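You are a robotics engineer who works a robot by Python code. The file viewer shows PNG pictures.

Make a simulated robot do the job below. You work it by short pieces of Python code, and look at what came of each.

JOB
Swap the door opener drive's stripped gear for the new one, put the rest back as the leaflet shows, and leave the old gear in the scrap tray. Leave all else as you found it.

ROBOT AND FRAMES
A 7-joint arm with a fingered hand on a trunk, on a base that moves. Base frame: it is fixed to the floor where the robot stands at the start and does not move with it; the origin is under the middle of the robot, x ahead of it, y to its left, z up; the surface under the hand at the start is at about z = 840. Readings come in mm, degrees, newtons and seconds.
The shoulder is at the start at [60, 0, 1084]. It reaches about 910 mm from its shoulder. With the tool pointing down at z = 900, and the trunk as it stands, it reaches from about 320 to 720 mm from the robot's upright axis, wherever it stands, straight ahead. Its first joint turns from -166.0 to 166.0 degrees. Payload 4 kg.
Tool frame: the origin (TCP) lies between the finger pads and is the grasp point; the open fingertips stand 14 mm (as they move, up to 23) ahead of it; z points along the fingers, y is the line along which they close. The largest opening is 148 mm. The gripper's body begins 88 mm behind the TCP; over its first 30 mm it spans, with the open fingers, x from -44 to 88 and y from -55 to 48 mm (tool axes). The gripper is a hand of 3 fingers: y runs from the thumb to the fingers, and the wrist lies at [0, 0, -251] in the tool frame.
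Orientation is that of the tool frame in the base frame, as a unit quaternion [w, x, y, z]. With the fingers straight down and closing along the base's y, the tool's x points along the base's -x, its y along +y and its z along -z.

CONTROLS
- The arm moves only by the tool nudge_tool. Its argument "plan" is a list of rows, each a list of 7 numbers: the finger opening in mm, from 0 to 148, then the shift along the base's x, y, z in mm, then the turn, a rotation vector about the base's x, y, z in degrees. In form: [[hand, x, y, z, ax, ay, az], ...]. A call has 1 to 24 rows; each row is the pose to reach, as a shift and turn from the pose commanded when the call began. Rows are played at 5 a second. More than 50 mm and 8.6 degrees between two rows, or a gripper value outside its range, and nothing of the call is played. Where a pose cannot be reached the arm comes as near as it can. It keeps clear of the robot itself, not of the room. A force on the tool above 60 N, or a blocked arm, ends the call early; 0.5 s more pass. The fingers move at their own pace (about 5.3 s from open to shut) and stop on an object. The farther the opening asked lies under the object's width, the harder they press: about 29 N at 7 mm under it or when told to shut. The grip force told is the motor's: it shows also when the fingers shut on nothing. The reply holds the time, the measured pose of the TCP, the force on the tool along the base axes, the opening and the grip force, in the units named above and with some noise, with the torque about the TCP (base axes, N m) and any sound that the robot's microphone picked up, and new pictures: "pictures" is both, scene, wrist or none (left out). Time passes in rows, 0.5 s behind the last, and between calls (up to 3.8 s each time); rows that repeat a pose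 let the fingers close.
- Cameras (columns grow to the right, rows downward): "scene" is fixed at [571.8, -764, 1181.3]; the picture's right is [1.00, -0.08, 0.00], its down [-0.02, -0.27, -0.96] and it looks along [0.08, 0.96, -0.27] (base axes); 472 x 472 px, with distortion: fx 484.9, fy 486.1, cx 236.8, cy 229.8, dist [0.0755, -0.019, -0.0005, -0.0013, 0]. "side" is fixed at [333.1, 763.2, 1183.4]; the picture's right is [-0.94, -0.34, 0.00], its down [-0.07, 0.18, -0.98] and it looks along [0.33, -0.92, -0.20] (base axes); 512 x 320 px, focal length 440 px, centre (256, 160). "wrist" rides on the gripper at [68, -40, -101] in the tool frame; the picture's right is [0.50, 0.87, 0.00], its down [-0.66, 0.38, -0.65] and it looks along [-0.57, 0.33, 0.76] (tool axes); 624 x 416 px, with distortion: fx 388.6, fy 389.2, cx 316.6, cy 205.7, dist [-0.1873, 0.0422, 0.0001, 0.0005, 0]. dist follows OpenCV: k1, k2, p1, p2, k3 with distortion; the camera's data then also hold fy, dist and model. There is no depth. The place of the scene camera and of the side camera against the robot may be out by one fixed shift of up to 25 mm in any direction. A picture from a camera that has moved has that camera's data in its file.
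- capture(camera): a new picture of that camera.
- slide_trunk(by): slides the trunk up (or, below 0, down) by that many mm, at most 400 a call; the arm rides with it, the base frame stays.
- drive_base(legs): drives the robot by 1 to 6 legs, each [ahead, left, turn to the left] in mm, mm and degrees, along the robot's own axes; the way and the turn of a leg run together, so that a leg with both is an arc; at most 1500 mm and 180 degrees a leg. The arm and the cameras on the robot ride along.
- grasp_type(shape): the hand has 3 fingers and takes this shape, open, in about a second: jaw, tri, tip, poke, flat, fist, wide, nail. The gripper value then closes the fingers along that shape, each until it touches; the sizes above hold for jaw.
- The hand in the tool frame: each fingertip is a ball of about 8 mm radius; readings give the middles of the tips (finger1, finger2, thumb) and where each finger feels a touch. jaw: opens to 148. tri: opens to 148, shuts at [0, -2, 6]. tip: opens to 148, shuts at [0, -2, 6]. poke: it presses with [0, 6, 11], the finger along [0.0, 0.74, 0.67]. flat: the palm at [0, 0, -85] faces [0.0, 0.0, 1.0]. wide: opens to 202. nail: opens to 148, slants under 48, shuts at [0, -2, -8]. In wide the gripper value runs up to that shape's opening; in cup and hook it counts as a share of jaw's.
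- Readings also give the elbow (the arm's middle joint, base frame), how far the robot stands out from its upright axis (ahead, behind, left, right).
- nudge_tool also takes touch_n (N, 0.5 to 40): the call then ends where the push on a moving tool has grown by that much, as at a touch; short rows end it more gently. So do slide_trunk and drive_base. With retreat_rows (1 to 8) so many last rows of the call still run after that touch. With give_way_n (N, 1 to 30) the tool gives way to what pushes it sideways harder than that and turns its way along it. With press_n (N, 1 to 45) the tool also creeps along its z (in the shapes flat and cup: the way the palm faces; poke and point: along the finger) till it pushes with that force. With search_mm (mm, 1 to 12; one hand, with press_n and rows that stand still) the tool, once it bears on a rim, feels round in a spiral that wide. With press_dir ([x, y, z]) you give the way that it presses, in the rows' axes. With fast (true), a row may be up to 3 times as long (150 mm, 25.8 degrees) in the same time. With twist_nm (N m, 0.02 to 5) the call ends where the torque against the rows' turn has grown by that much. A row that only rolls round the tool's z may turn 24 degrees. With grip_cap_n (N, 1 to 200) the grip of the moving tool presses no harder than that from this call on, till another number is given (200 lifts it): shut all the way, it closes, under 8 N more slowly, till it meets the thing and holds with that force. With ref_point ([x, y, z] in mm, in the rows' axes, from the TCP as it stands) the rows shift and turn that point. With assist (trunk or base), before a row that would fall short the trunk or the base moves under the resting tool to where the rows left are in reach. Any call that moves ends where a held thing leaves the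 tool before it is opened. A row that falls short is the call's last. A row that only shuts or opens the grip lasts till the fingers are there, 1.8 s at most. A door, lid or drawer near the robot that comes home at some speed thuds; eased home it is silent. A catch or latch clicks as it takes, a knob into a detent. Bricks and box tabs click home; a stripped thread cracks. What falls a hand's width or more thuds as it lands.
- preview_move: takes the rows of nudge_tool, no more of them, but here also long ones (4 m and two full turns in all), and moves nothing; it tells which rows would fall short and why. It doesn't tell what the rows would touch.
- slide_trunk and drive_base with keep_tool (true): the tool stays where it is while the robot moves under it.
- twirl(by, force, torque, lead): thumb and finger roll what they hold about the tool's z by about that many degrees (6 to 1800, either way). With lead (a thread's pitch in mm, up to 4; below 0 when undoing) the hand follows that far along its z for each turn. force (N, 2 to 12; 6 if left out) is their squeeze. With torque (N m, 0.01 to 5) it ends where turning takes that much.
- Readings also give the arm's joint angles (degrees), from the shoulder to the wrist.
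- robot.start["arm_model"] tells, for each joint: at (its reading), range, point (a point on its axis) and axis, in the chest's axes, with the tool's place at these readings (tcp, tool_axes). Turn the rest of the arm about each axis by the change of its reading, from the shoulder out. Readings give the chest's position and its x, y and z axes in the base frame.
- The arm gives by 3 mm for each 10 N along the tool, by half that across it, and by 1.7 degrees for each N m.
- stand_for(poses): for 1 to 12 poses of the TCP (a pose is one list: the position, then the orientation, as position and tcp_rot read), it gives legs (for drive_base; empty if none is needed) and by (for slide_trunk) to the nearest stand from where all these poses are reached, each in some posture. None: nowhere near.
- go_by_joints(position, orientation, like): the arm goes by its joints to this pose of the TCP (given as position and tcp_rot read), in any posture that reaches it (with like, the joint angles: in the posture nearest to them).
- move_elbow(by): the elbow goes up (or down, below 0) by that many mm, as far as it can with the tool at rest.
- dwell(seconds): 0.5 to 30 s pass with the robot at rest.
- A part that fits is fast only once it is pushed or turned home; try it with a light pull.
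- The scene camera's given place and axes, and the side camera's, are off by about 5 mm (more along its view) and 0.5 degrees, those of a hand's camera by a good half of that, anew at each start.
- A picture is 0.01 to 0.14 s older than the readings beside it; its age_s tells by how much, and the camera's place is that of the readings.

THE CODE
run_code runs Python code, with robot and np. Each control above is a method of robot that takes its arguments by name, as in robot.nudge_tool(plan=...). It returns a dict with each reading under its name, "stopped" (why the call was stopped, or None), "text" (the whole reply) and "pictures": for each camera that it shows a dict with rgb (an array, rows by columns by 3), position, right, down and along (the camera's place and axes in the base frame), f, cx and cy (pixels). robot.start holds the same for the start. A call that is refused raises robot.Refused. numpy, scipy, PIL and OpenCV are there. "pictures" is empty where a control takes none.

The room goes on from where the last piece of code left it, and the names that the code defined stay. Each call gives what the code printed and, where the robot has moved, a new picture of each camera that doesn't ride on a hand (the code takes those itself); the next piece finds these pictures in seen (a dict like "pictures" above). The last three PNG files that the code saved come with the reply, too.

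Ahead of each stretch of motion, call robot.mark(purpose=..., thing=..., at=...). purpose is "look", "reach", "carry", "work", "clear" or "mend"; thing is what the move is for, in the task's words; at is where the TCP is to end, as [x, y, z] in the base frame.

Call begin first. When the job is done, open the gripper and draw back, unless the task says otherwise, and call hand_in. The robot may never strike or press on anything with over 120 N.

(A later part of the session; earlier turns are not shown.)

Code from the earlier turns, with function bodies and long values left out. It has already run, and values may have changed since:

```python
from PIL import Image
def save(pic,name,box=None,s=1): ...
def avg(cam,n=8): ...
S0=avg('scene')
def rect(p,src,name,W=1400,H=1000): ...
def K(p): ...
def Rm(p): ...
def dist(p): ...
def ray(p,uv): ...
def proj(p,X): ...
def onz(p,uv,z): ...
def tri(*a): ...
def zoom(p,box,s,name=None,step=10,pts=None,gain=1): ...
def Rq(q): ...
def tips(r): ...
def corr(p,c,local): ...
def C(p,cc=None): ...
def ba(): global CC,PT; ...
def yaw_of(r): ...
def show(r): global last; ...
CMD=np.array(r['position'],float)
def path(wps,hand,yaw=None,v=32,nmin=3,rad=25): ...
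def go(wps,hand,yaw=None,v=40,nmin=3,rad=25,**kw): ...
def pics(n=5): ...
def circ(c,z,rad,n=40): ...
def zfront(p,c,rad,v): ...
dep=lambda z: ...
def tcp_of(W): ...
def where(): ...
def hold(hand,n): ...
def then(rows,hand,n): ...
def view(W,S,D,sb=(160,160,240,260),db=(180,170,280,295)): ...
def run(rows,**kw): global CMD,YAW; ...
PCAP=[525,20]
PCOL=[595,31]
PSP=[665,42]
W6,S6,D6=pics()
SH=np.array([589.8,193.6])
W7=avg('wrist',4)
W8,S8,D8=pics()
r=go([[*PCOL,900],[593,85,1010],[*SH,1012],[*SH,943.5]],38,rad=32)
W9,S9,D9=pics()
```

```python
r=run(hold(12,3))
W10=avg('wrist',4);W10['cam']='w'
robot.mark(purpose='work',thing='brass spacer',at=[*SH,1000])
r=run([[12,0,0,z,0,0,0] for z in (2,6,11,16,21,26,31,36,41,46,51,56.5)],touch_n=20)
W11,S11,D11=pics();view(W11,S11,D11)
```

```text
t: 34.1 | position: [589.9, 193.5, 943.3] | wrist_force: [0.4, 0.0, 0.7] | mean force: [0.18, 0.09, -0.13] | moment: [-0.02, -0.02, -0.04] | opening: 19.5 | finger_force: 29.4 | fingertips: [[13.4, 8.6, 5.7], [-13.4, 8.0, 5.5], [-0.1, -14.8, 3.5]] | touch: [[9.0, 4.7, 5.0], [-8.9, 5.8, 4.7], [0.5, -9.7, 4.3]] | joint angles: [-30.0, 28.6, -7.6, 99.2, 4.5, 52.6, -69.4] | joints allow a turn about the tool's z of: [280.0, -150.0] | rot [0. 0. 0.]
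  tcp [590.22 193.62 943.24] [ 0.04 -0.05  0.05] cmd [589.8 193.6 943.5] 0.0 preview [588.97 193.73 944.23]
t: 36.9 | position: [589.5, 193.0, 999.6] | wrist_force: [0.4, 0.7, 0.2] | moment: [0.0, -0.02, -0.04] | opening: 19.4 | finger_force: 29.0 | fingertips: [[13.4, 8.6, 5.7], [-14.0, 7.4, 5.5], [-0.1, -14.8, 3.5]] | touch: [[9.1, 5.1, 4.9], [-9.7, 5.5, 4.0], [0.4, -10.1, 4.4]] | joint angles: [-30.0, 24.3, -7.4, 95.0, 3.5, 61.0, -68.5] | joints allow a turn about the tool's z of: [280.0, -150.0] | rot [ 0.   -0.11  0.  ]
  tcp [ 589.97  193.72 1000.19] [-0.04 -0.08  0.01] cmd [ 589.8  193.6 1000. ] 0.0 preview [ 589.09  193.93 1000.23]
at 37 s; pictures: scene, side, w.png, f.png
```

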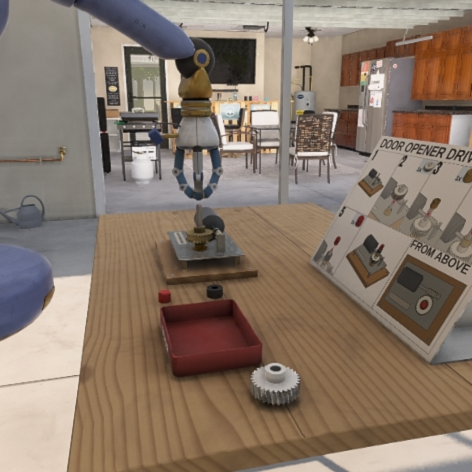

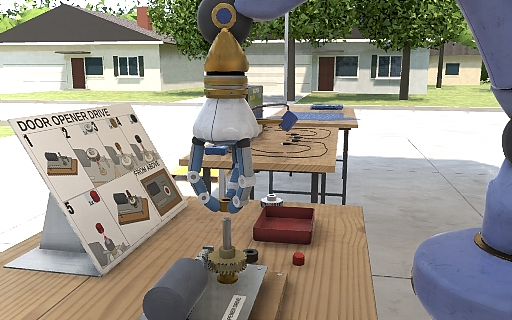

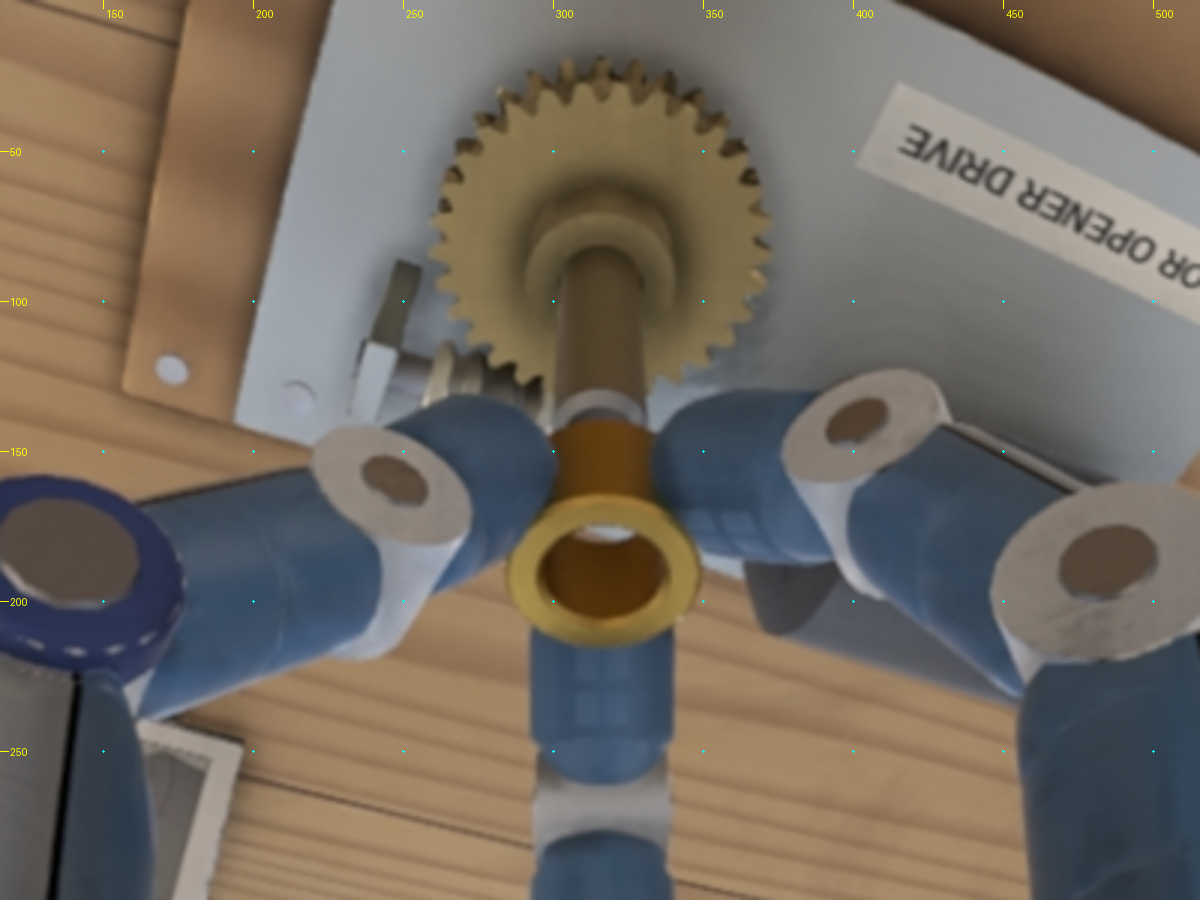

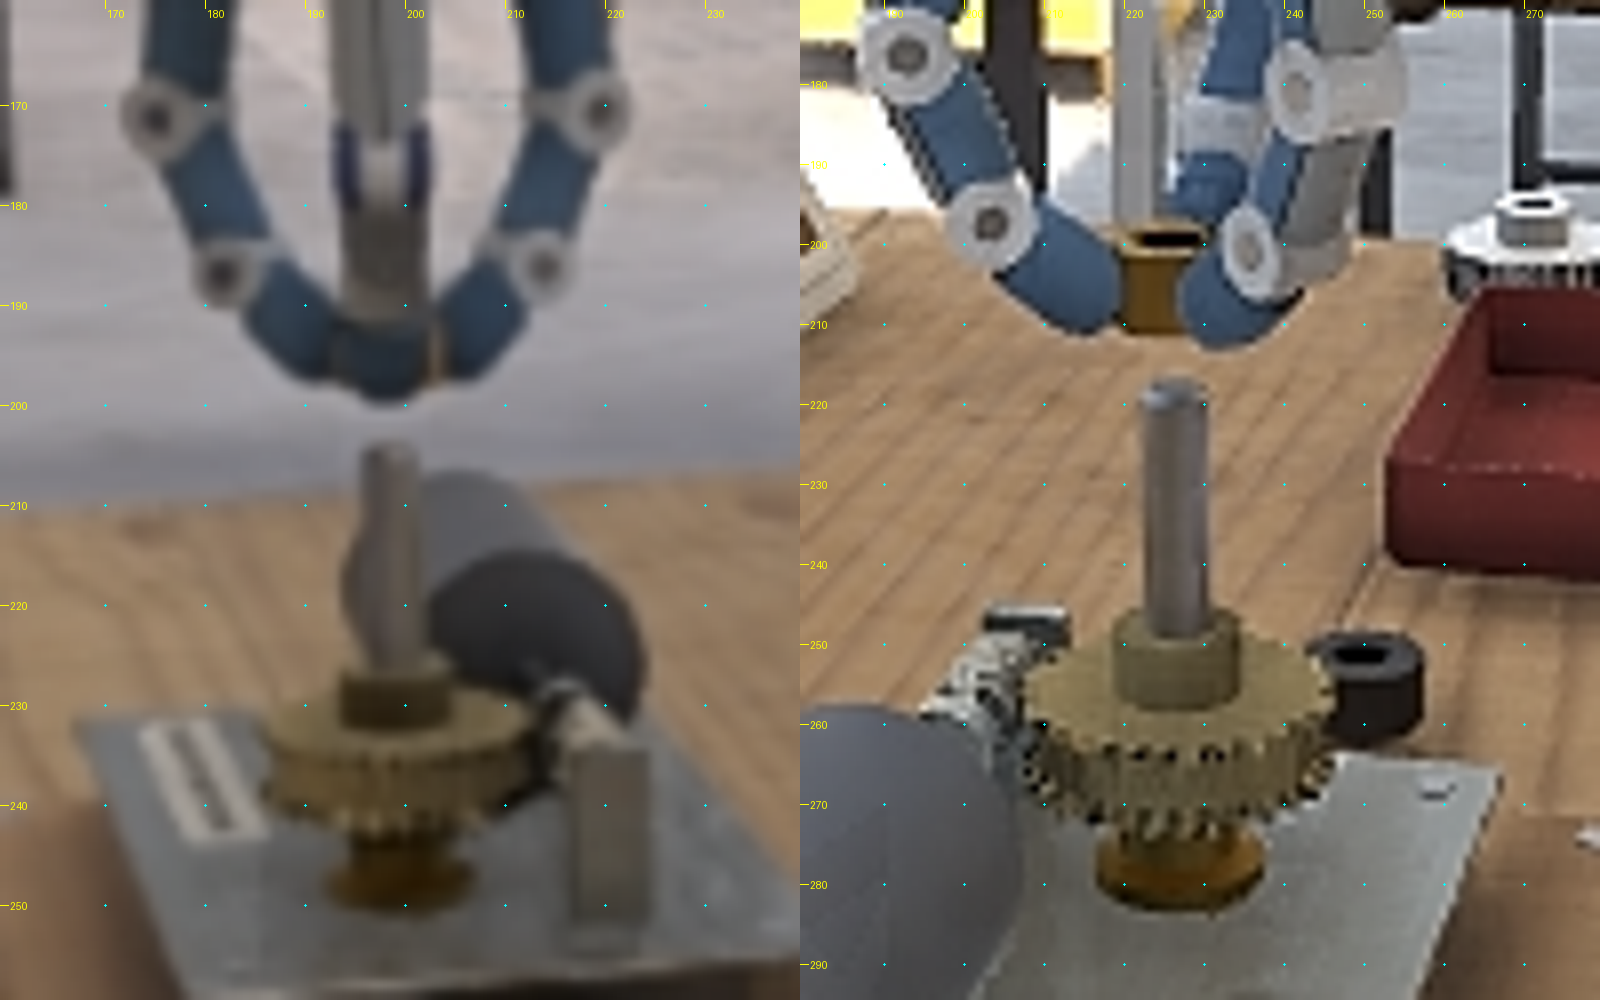

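```python
robot.mark(purpose='carry',thing='brass spacer',at=[*PSP,854])
r=go([[652,66,1000],[*PSP,900],[*PSP,860]],12,rad=70)
r=run([[12,0,0,-z,0,0,0] for z in np.arange(1.5,11,1.5)],touch_n=2)
assert r['stopped']
ZSP=CMD[2]
robot.mark(purpose='clear',thing='brass spacer',at=[*PSP,880])
r=run([[34,0,0,0,0,0,0],[34,0,0,2,0,0,0]])
robot.mark(purpose='reach',thing='stripped gear',at=[*SH,934])
r=go([[*PSP,900],[640,92,1010],[*SH,1012],[*SH,934]],37,rad=32)
W12,S12,D12=pics();view(W12,S12,D12,(150,170,280,310),(180,170,330,295))
```

```text
t: 39.5 | position: [664.6, 42.2, 859.6] | wrist_force: [0.7, 0.4, -0.2] | moment: [0.0, -0.01, 0.01] | opening: 19.4 | finger_force: 28.7 | fingertips: [[13.4, 8.6, 5.7], [-14.0, 7.4, 5.5], [-0.1, -14.8, 3.5]] | touch: [[9.2, 4.9, 4.9], [-9.6, 6.3, 5.3], [-0.3, -10.3, 3.8]] | joint angles: [-11.1, 41.8, -8.9, 93.0, 8.3, 45.9, -91.3] | joints allow a turn about the tool's z of: [300.0, -130.0] | rot [0.   0.11 0.  ]
  tcp [665.65  42.81 860.97] [ 0.05 -0.01  0.04] cmd [665.  42. 860.] 0.0 preview [664.11  41.93 860.23]
t: 41.3 | position: [664.4, 42.6, 853.9] | wrist_force: [-0.2, 0.6, 1.1] | moment: [0.03, -0.01, -0.02] | opening: 19.5 | finger_force: 29.0 | fingertips: [[13.4, 8.6, 5.7], [-14.0, 7.4, 5.5], [-0.1, -14.8, 3.5]] | touch: [[9.5, 5.0, 6.0], [-9.8, 6.6, 4.9], [0.1, -10.0, 4.6]] | joint angles: [-11.0, 42.5, -8.7, 93.0, 8.3, 45.1, -91.3] | joints allow a turn about the tool's z of: [300.0, -130.0] | stopped in row 6: the force on the tool changed by as much as was asked; the commanded pose now lies on the row's line, as far along as the tool got | rot [0. 0. 0.]
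  STOP: stopped in row 6: the force on the tool changed by as much as was asked; the commanded pose now lies on the row's line, as far along as the tool got
  tcp [665.62  42.75 854.38] [ 0.02 -0.12 -0.04] cmd [665.    42.   854.38] 0.0 preview [664.1   41.93 854.23]
t: 43.0 | position: [665.7, 42.6, 856.3] | wrist_force: [0.2, -0.3, 0.1] | moment: [-0.04, -0.01, 0.0] | opening: 32.7 | finger_force: 0.0 | fingertips: [[13.8, 8.3, 2.1], [-15.7, 9.4, 2.6], [-0.4, -19.0, 3.4]] | touch: [[8.3, 3.5, 1.5], [-9.0, 6.1, 2.4], [0.0, -12.4, 2.4]] | joint angles: [-11.0, 42.3, -8.7, 93.0, 8.2, 45.4, -91.3] | joints allow a turn about the tool's z of: [300.0, -130.0] | rot [0. 0. 0.]
  tcp [665.52  42.81 856.42] [ 0.02 -0.03 -0.  ] cmd [665.    42.   856.38] 0.0 preview [663.57  42.1  854.7 ]
t: 46.0 | position: [589.8, 194.7, 933.0] | wrist_force: [0.1, 0.0, -0.8] | moment: [0.0, -0.03, 0.0] | opening: 36.9 | finger_force: 0.0 | fingertips: [[23.3, 13.1, 6.7], [-23.8, 12.8, 6.1], [0.0, -26.9, 5.8]] | joint angles: [-29.2, 29.6, -6.5, 99.6, 4.1, 51.2, -69.0] | joints allow a turn about the tool's z of: [280.0, -150.0] | rot [0.   0.11 0.  ]
  tcp [590.5  193.89 933.36] [-0.1   0.1   0.04] cmd [589.8 193.6 934. ] 0.0 preview [588.85 194.   934.2 ]
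at 46 s; pictures: scene, side, w.png
```

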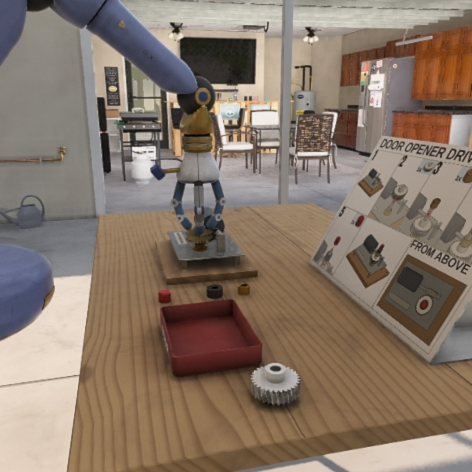

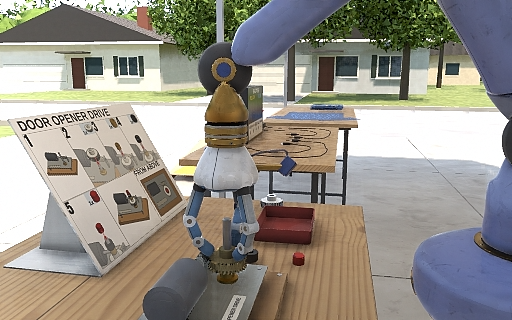

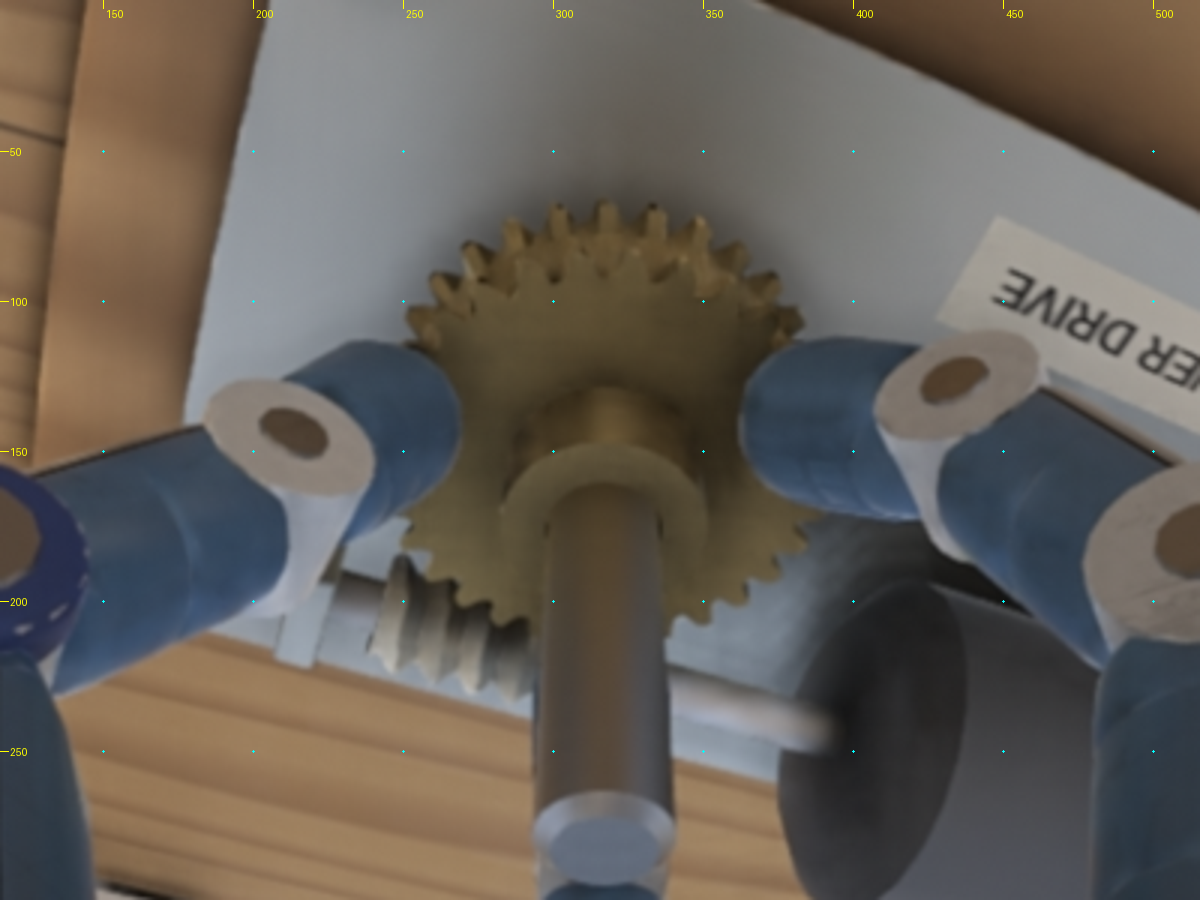

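```python
zoom(S12,(150,270,270,310),14,'p.png')
r=run([[15,0,0,-1.3,0,0,0]]*4)
W13=avg('wrist',4);W13['cam']='w';ZG=CMD[2]
robot.mark(purpose='work',thing='stripped gear',at=[*SH,1035])
r=run([[15,0,0,z,0,0,0] for z in (2,5,9,14,19,24,29,34,39,44,49)],touch_n=15)
W14,S14,D14=pics(8);view(W14,S14,D14)
```

```text
t: 47.1 | position: [590.7, 193.5, 932.0] | wrist_force: [-0.1, 0.3, 0.3] | mean force: [0.19, -0.03, -0.02] | moment: [0.0, 0.01, -0.03] | opening: 23.8 | finger_force: 29.2 | fingertips: [[14.0, 7.9, 4.1], [-13.8, 8.4, 3.9], [0.9, -16.1, 4.5]] | touch: [[9.3, 5.0, 3.9], [-10.0, 6.1, 4.0], [-0.4, -12.6, 3.8]] | joint angles: [-29.2, 29.7, -6.5, 99.7, 4.1, 50.9, -69.0] | joints allow a turn about the tool's z of: [280.0, -150.0] | rot [0. 0. 0.]
  tcp [590.92 193.91 932.64] [-0.05 -0.02  0.01] cmd [589.8 193.6 932.7] 0.0 preview [589.37 194.27 932.17]
t: 49.7 | position: [589.9, 194.0, 981.1] | wrist_force: [-0.3, 0.7, -0.5] | moment: [-0.02, 0.03, 0.0] | opening: 23.9 | finger_force: 28.2 | fingertips: [[13.0, 8.9, 4.1], [-14.6, 7.9, 4.4], [0.9, -16.1, 4.5]] | touch: [[8.8, 5.2, 3.6], [-12.0, 6.7, 4.4], [-0.2, -10.6, 4.5]] | joint angles: [-29.2, 25.6, -6.4, 96.5, 3.2, 58.1, -68.2] | joints allow a turn about the tool's z of: [280.0, -150.0] | rot [0. 0. 0.]
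  tcp [590.58 193.88 981.68] [ 0.06 -0.02 -0.05] cmd [589.8 193.6 981.7] 0.0 preview [589.43 194.1  981.33]
at 50 s; pictures: scene, side, p.png, w.png, f.png
```

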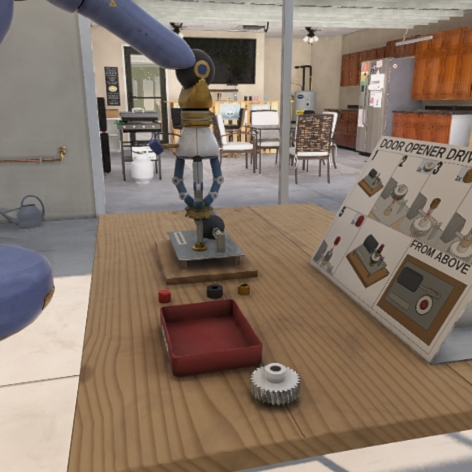

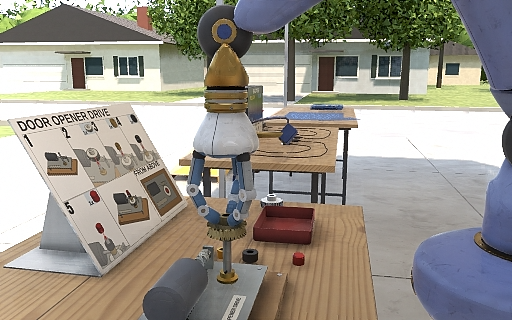

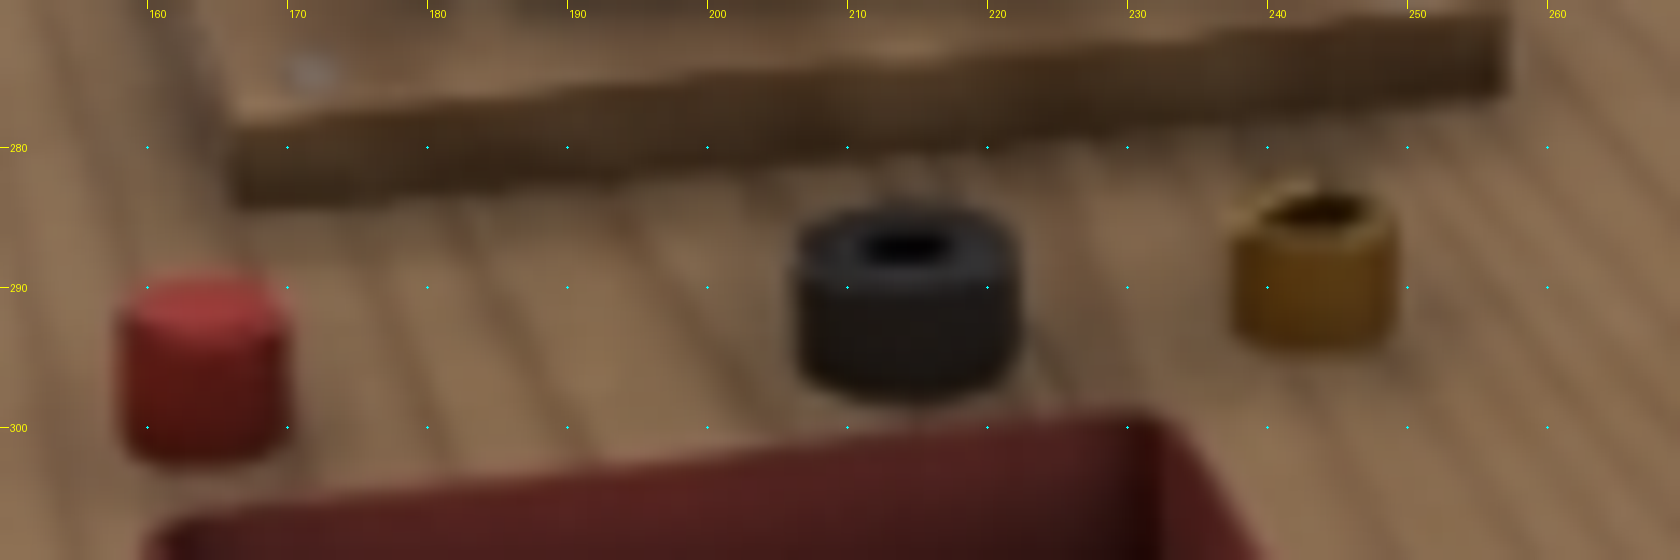

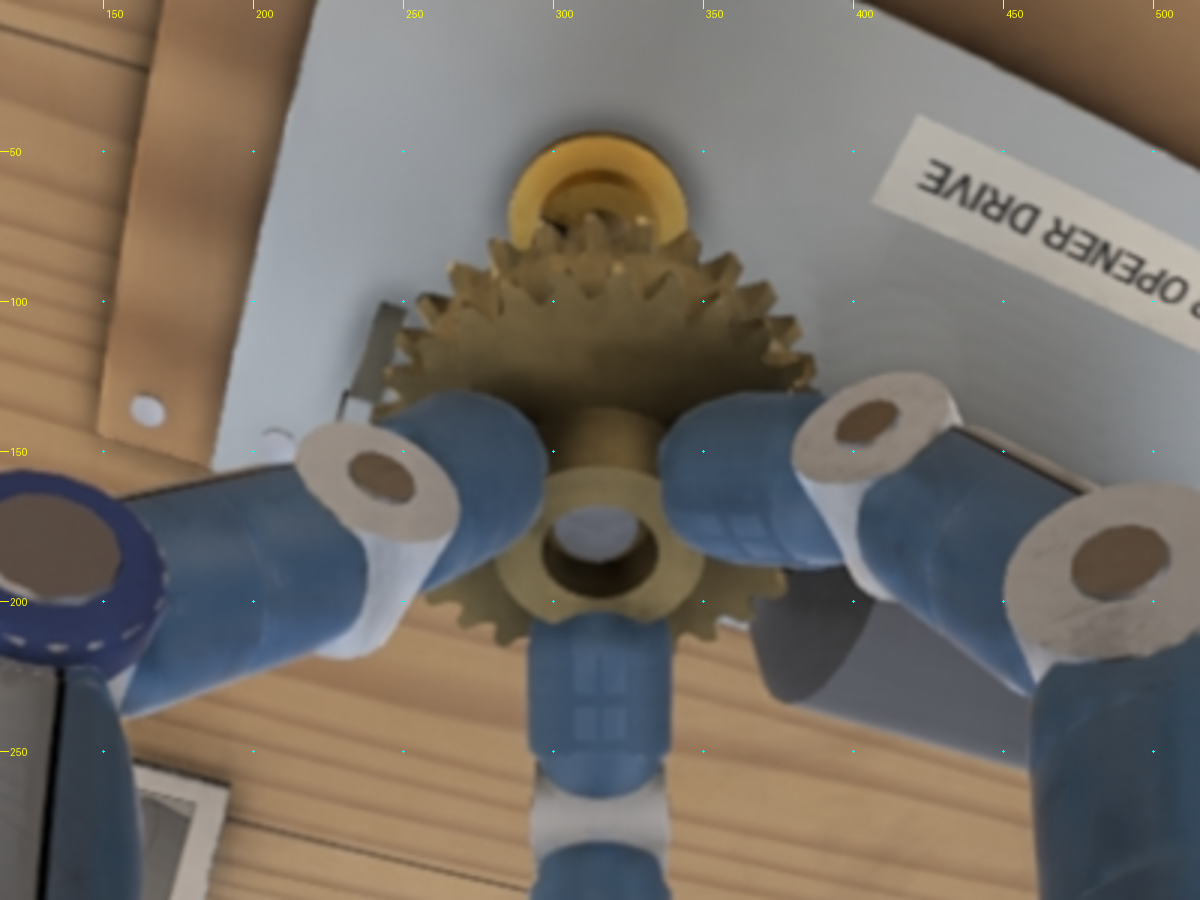

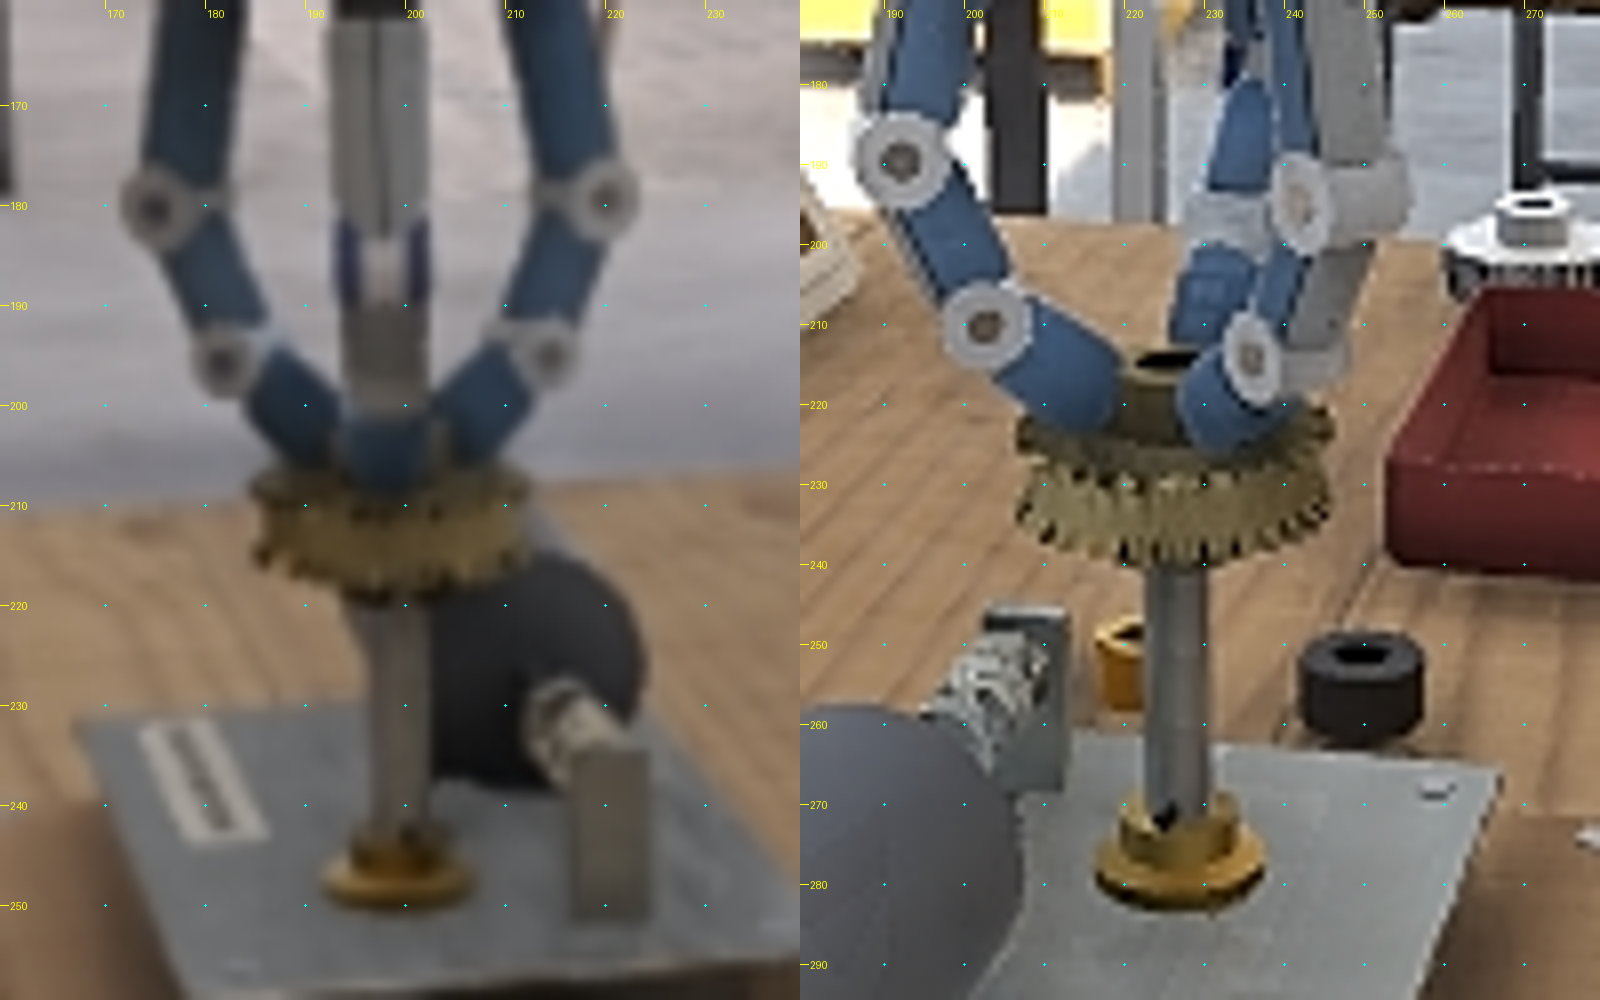

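```python
r=run([[15,0,0,z,0,0,0] for z in (4,9,14,19,24,29,34,39,44,48.3)],touch_n=15)
W15,S15,D15=pics(10);view(W15,S15,D15)
a=zoom(S15,(180,175,220,255),12,gain=1.5);b=zoom(D15,(200,180,250,290),9,gain=1.3);c=zoom(W15,(280,0,350,70),10,gain=1.3)
im=Image.new('RGB',(1650,1000));im.paste(a,(0,0));im.paste(b,(485,0));im.paste(c,(940,0));im.save('p.png')
```

```text
t: 52.2 | position: [589.6, 193.4, 1029.4] | wrist_force: [0.8, -0.3, -0.9] | moment: [-0.03, 0.01, -0.02] | opening: 23.9 | finger_force: 29.0 | fingertips: [[13.9, 8.3, 3.8], [-14.4, 8.7, 3.6], [0.9, -16.1, 4.5]] | touch: [[10.6, 6.5, 3.5], [-9.5, 7.0, 4.1], [-0.1, -10.5, 4.4]] | joint angles: [-29.0, 22.5, -6.2, 92.2, 2.6, 65.5, -67.8] | joints allow a turn about the tool's z of: [280.0, -110.0] | rot [0. 0. 0.]
  tcp [ 589.87  194.62 1029.84] [ 0.03 -0.13 -0.01] cmd [ 589.8  193.6 1030. ] 0.0 preview [ 589.13  194.03 1029.97]
at 52 s; pictures: scene, side, w.png, f.png, p.png
```

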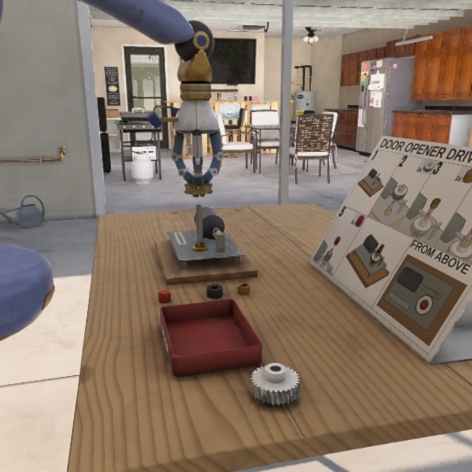

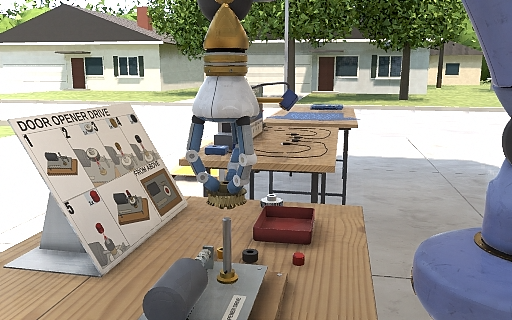

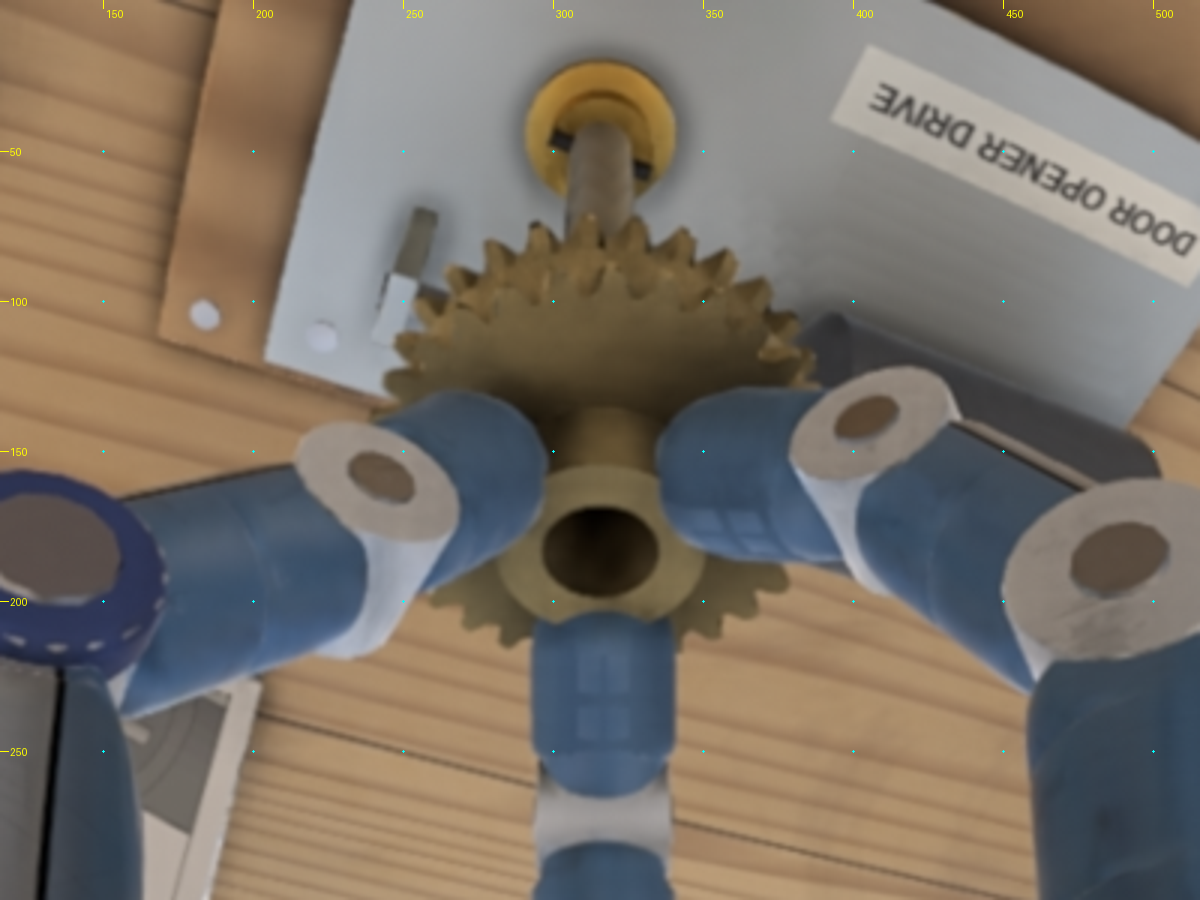

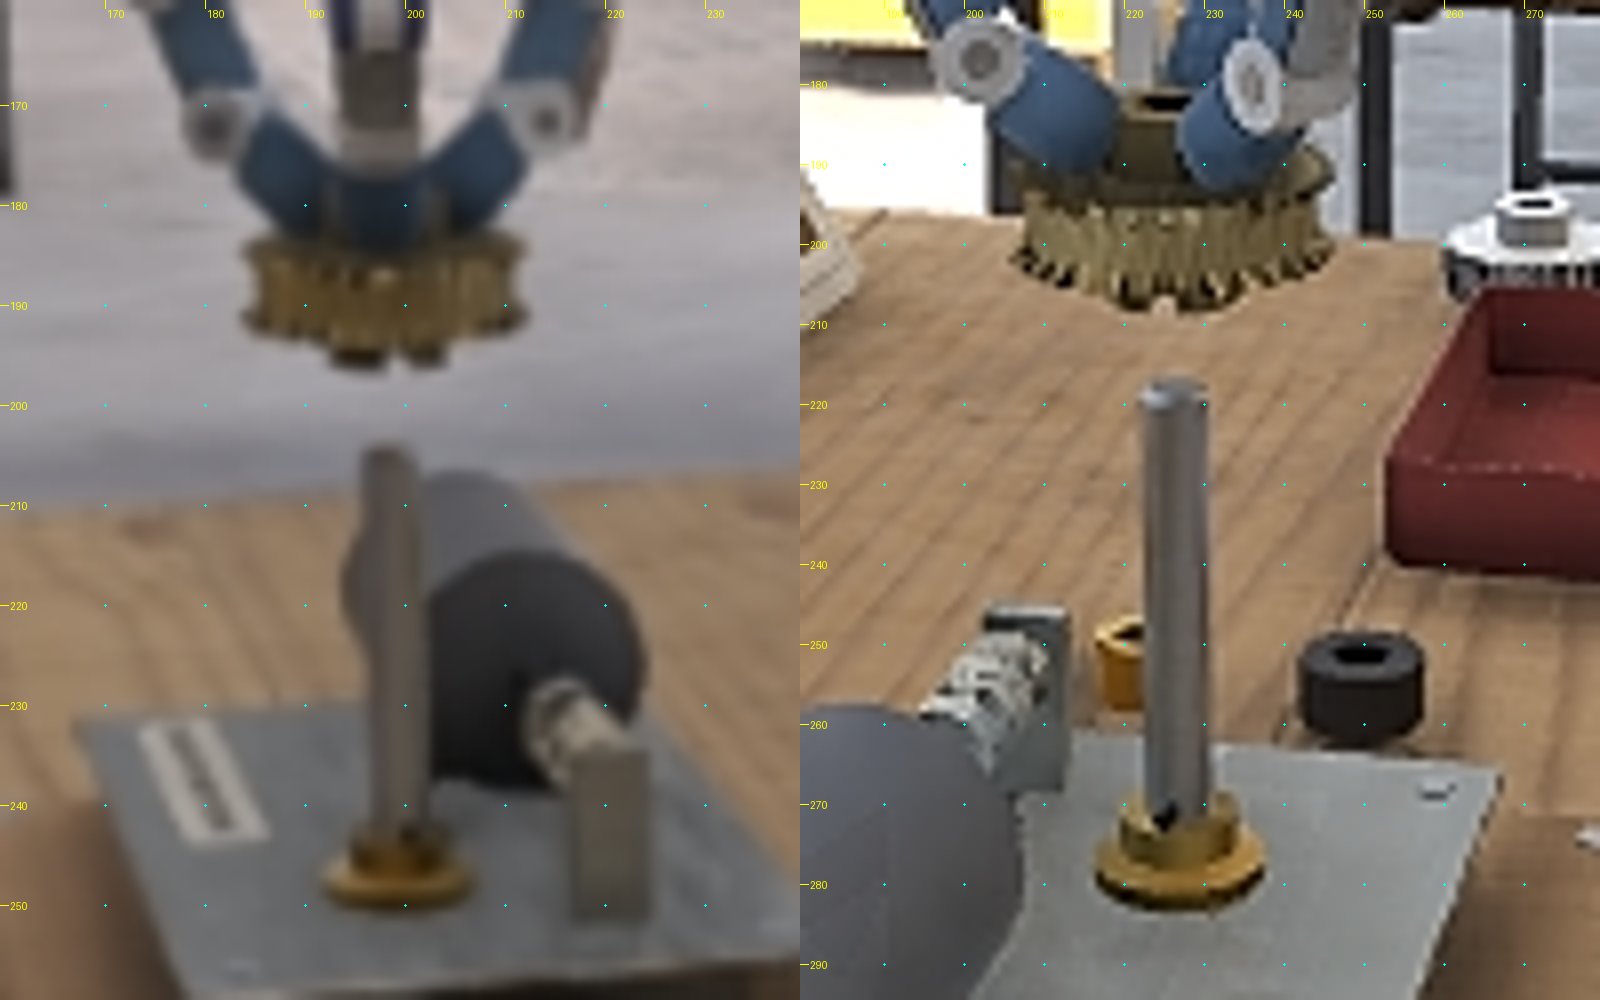

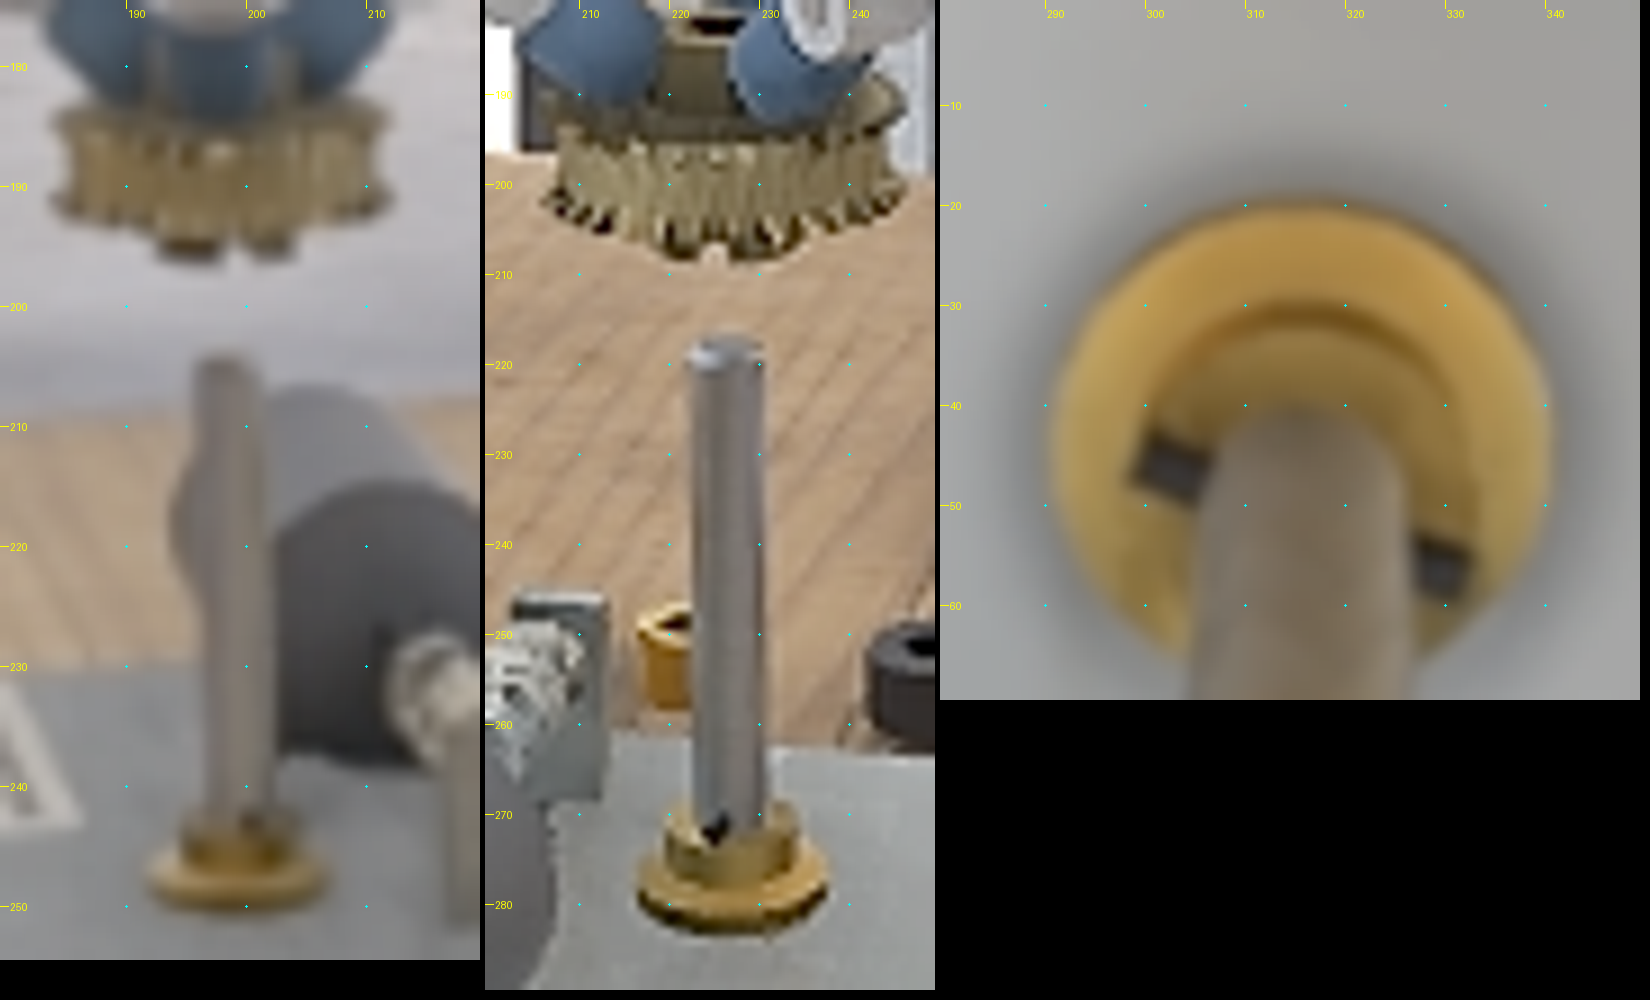

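```python
w=C(W15);a=onz(w,(299.3,44.8),894);b=onz(w,(332,57.6),894);print(a,b,np.degrees(np.arctan2(*(b-a)[1::-1])),(a+b)/2)
s=C(S0);tr=np.array([onz(s,uv,870) for uv in [(161,307),(233,300),(262,346),(172,358)]]);print(tr,tr.mean(0))
PT_=tr.mean(0)[:2].round()
robot.mark(purpose='carry',thing='stripped gear',at=[*PT_,883])
r=go([[PT_[0],PT_[1]+25,1020],[*PT_,930],[*PT_,892]],15,rad=90)
r=run([[15,0,0,-z,0,0,0] for z in np.arange(1.5,17,1.5)],touch_n=2)
W16,S16,D16=pics();view(W16,S16,D16,(150,260,280,390),(240,150,330,260))
```

```text
[592.88 185.63 894.  ] [589.99 207.2  894.  ] 97.61798610116877 [591.44 196.41 894.  ]
[[ 526.52  -70.43  870.  ]
 [ 640.02  -55.01  870.  ]
 [ 665.47 -206.37  870.  ]
 [ 549.33 -225.    870.  ]] [ 595.34 -139.2   870.  ]
t: 55.6 | position: [594.3, -139.8, 890.3] | wrist_force: [-0.1, -0.5, -0.2] | moment: [0.0, 0.0, -0.01] | opening: 23.9 | finger_force: 28.8 | fingertips: [[13.9, 8.3, 3.8], [-14.4, 8.7, 3.6], [0.9, -16.1, 4.5]] | touch: [[10.1, 6.3, 4.1], [-9.8, 6.7, 3.6], [0.0, -11.0, 4.1]] | joint angles: [6.7, 32.3, -14.1, 105.0, 10.8, 44.1, -116.5] | joints allow a turn about the tool's z of: [330.0, -110.0] | rot [0.   0.11 0.  ]
  tcp [ 594.73 -139.63  890.75] [0.01 0.01 0.02] cmd [ 595. -139.  892.] 0.0 preview [ 594.14 -138.97  891.97]
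t: 57.9 | position: [594.3, -139.3, 882.2] | wrist_force: [-0.1, -0.8, 0.4] | moment: [-0.04, -0.05, 0.01] | opening: 23.8 | finger_force: 29.4 | fingertips: [[13.9, 8.3, 3.8], [-14.4, 8.7, 3.6], [0.9, -16.1, 4.5]] | touch: [[10.4, 6.0, 3.8], [-10.0, 6.9, 4.4], [-0.7, -11.7, 4.1]] | joint angles: [5.6, 33.5, -15.6, 105.2, 12.6, 42.9, -117.9] | joints allow a turn about the tool's z of: [330.0, -110.0] | stopped in row 9: the force on the tool changed by as much as was asked; the commanded pose now lies on the row's line, as far along as the tool got | rot [0. 0. 0.]
  STOP: stopped in row 9: the force on the tool changed by as much as was asked; the commanded pose now lies on the row's line, as far along as the tool got
  tcp [ 595.15 -139.2   882.2 ] [ 0.01 -0.   -0.01] cmd [ 595.  -139.   882.2] 0.0 preview [ 594.13 -138.97  881.97]
at 58 s; pictures: scene, side, w.png, f.png
```

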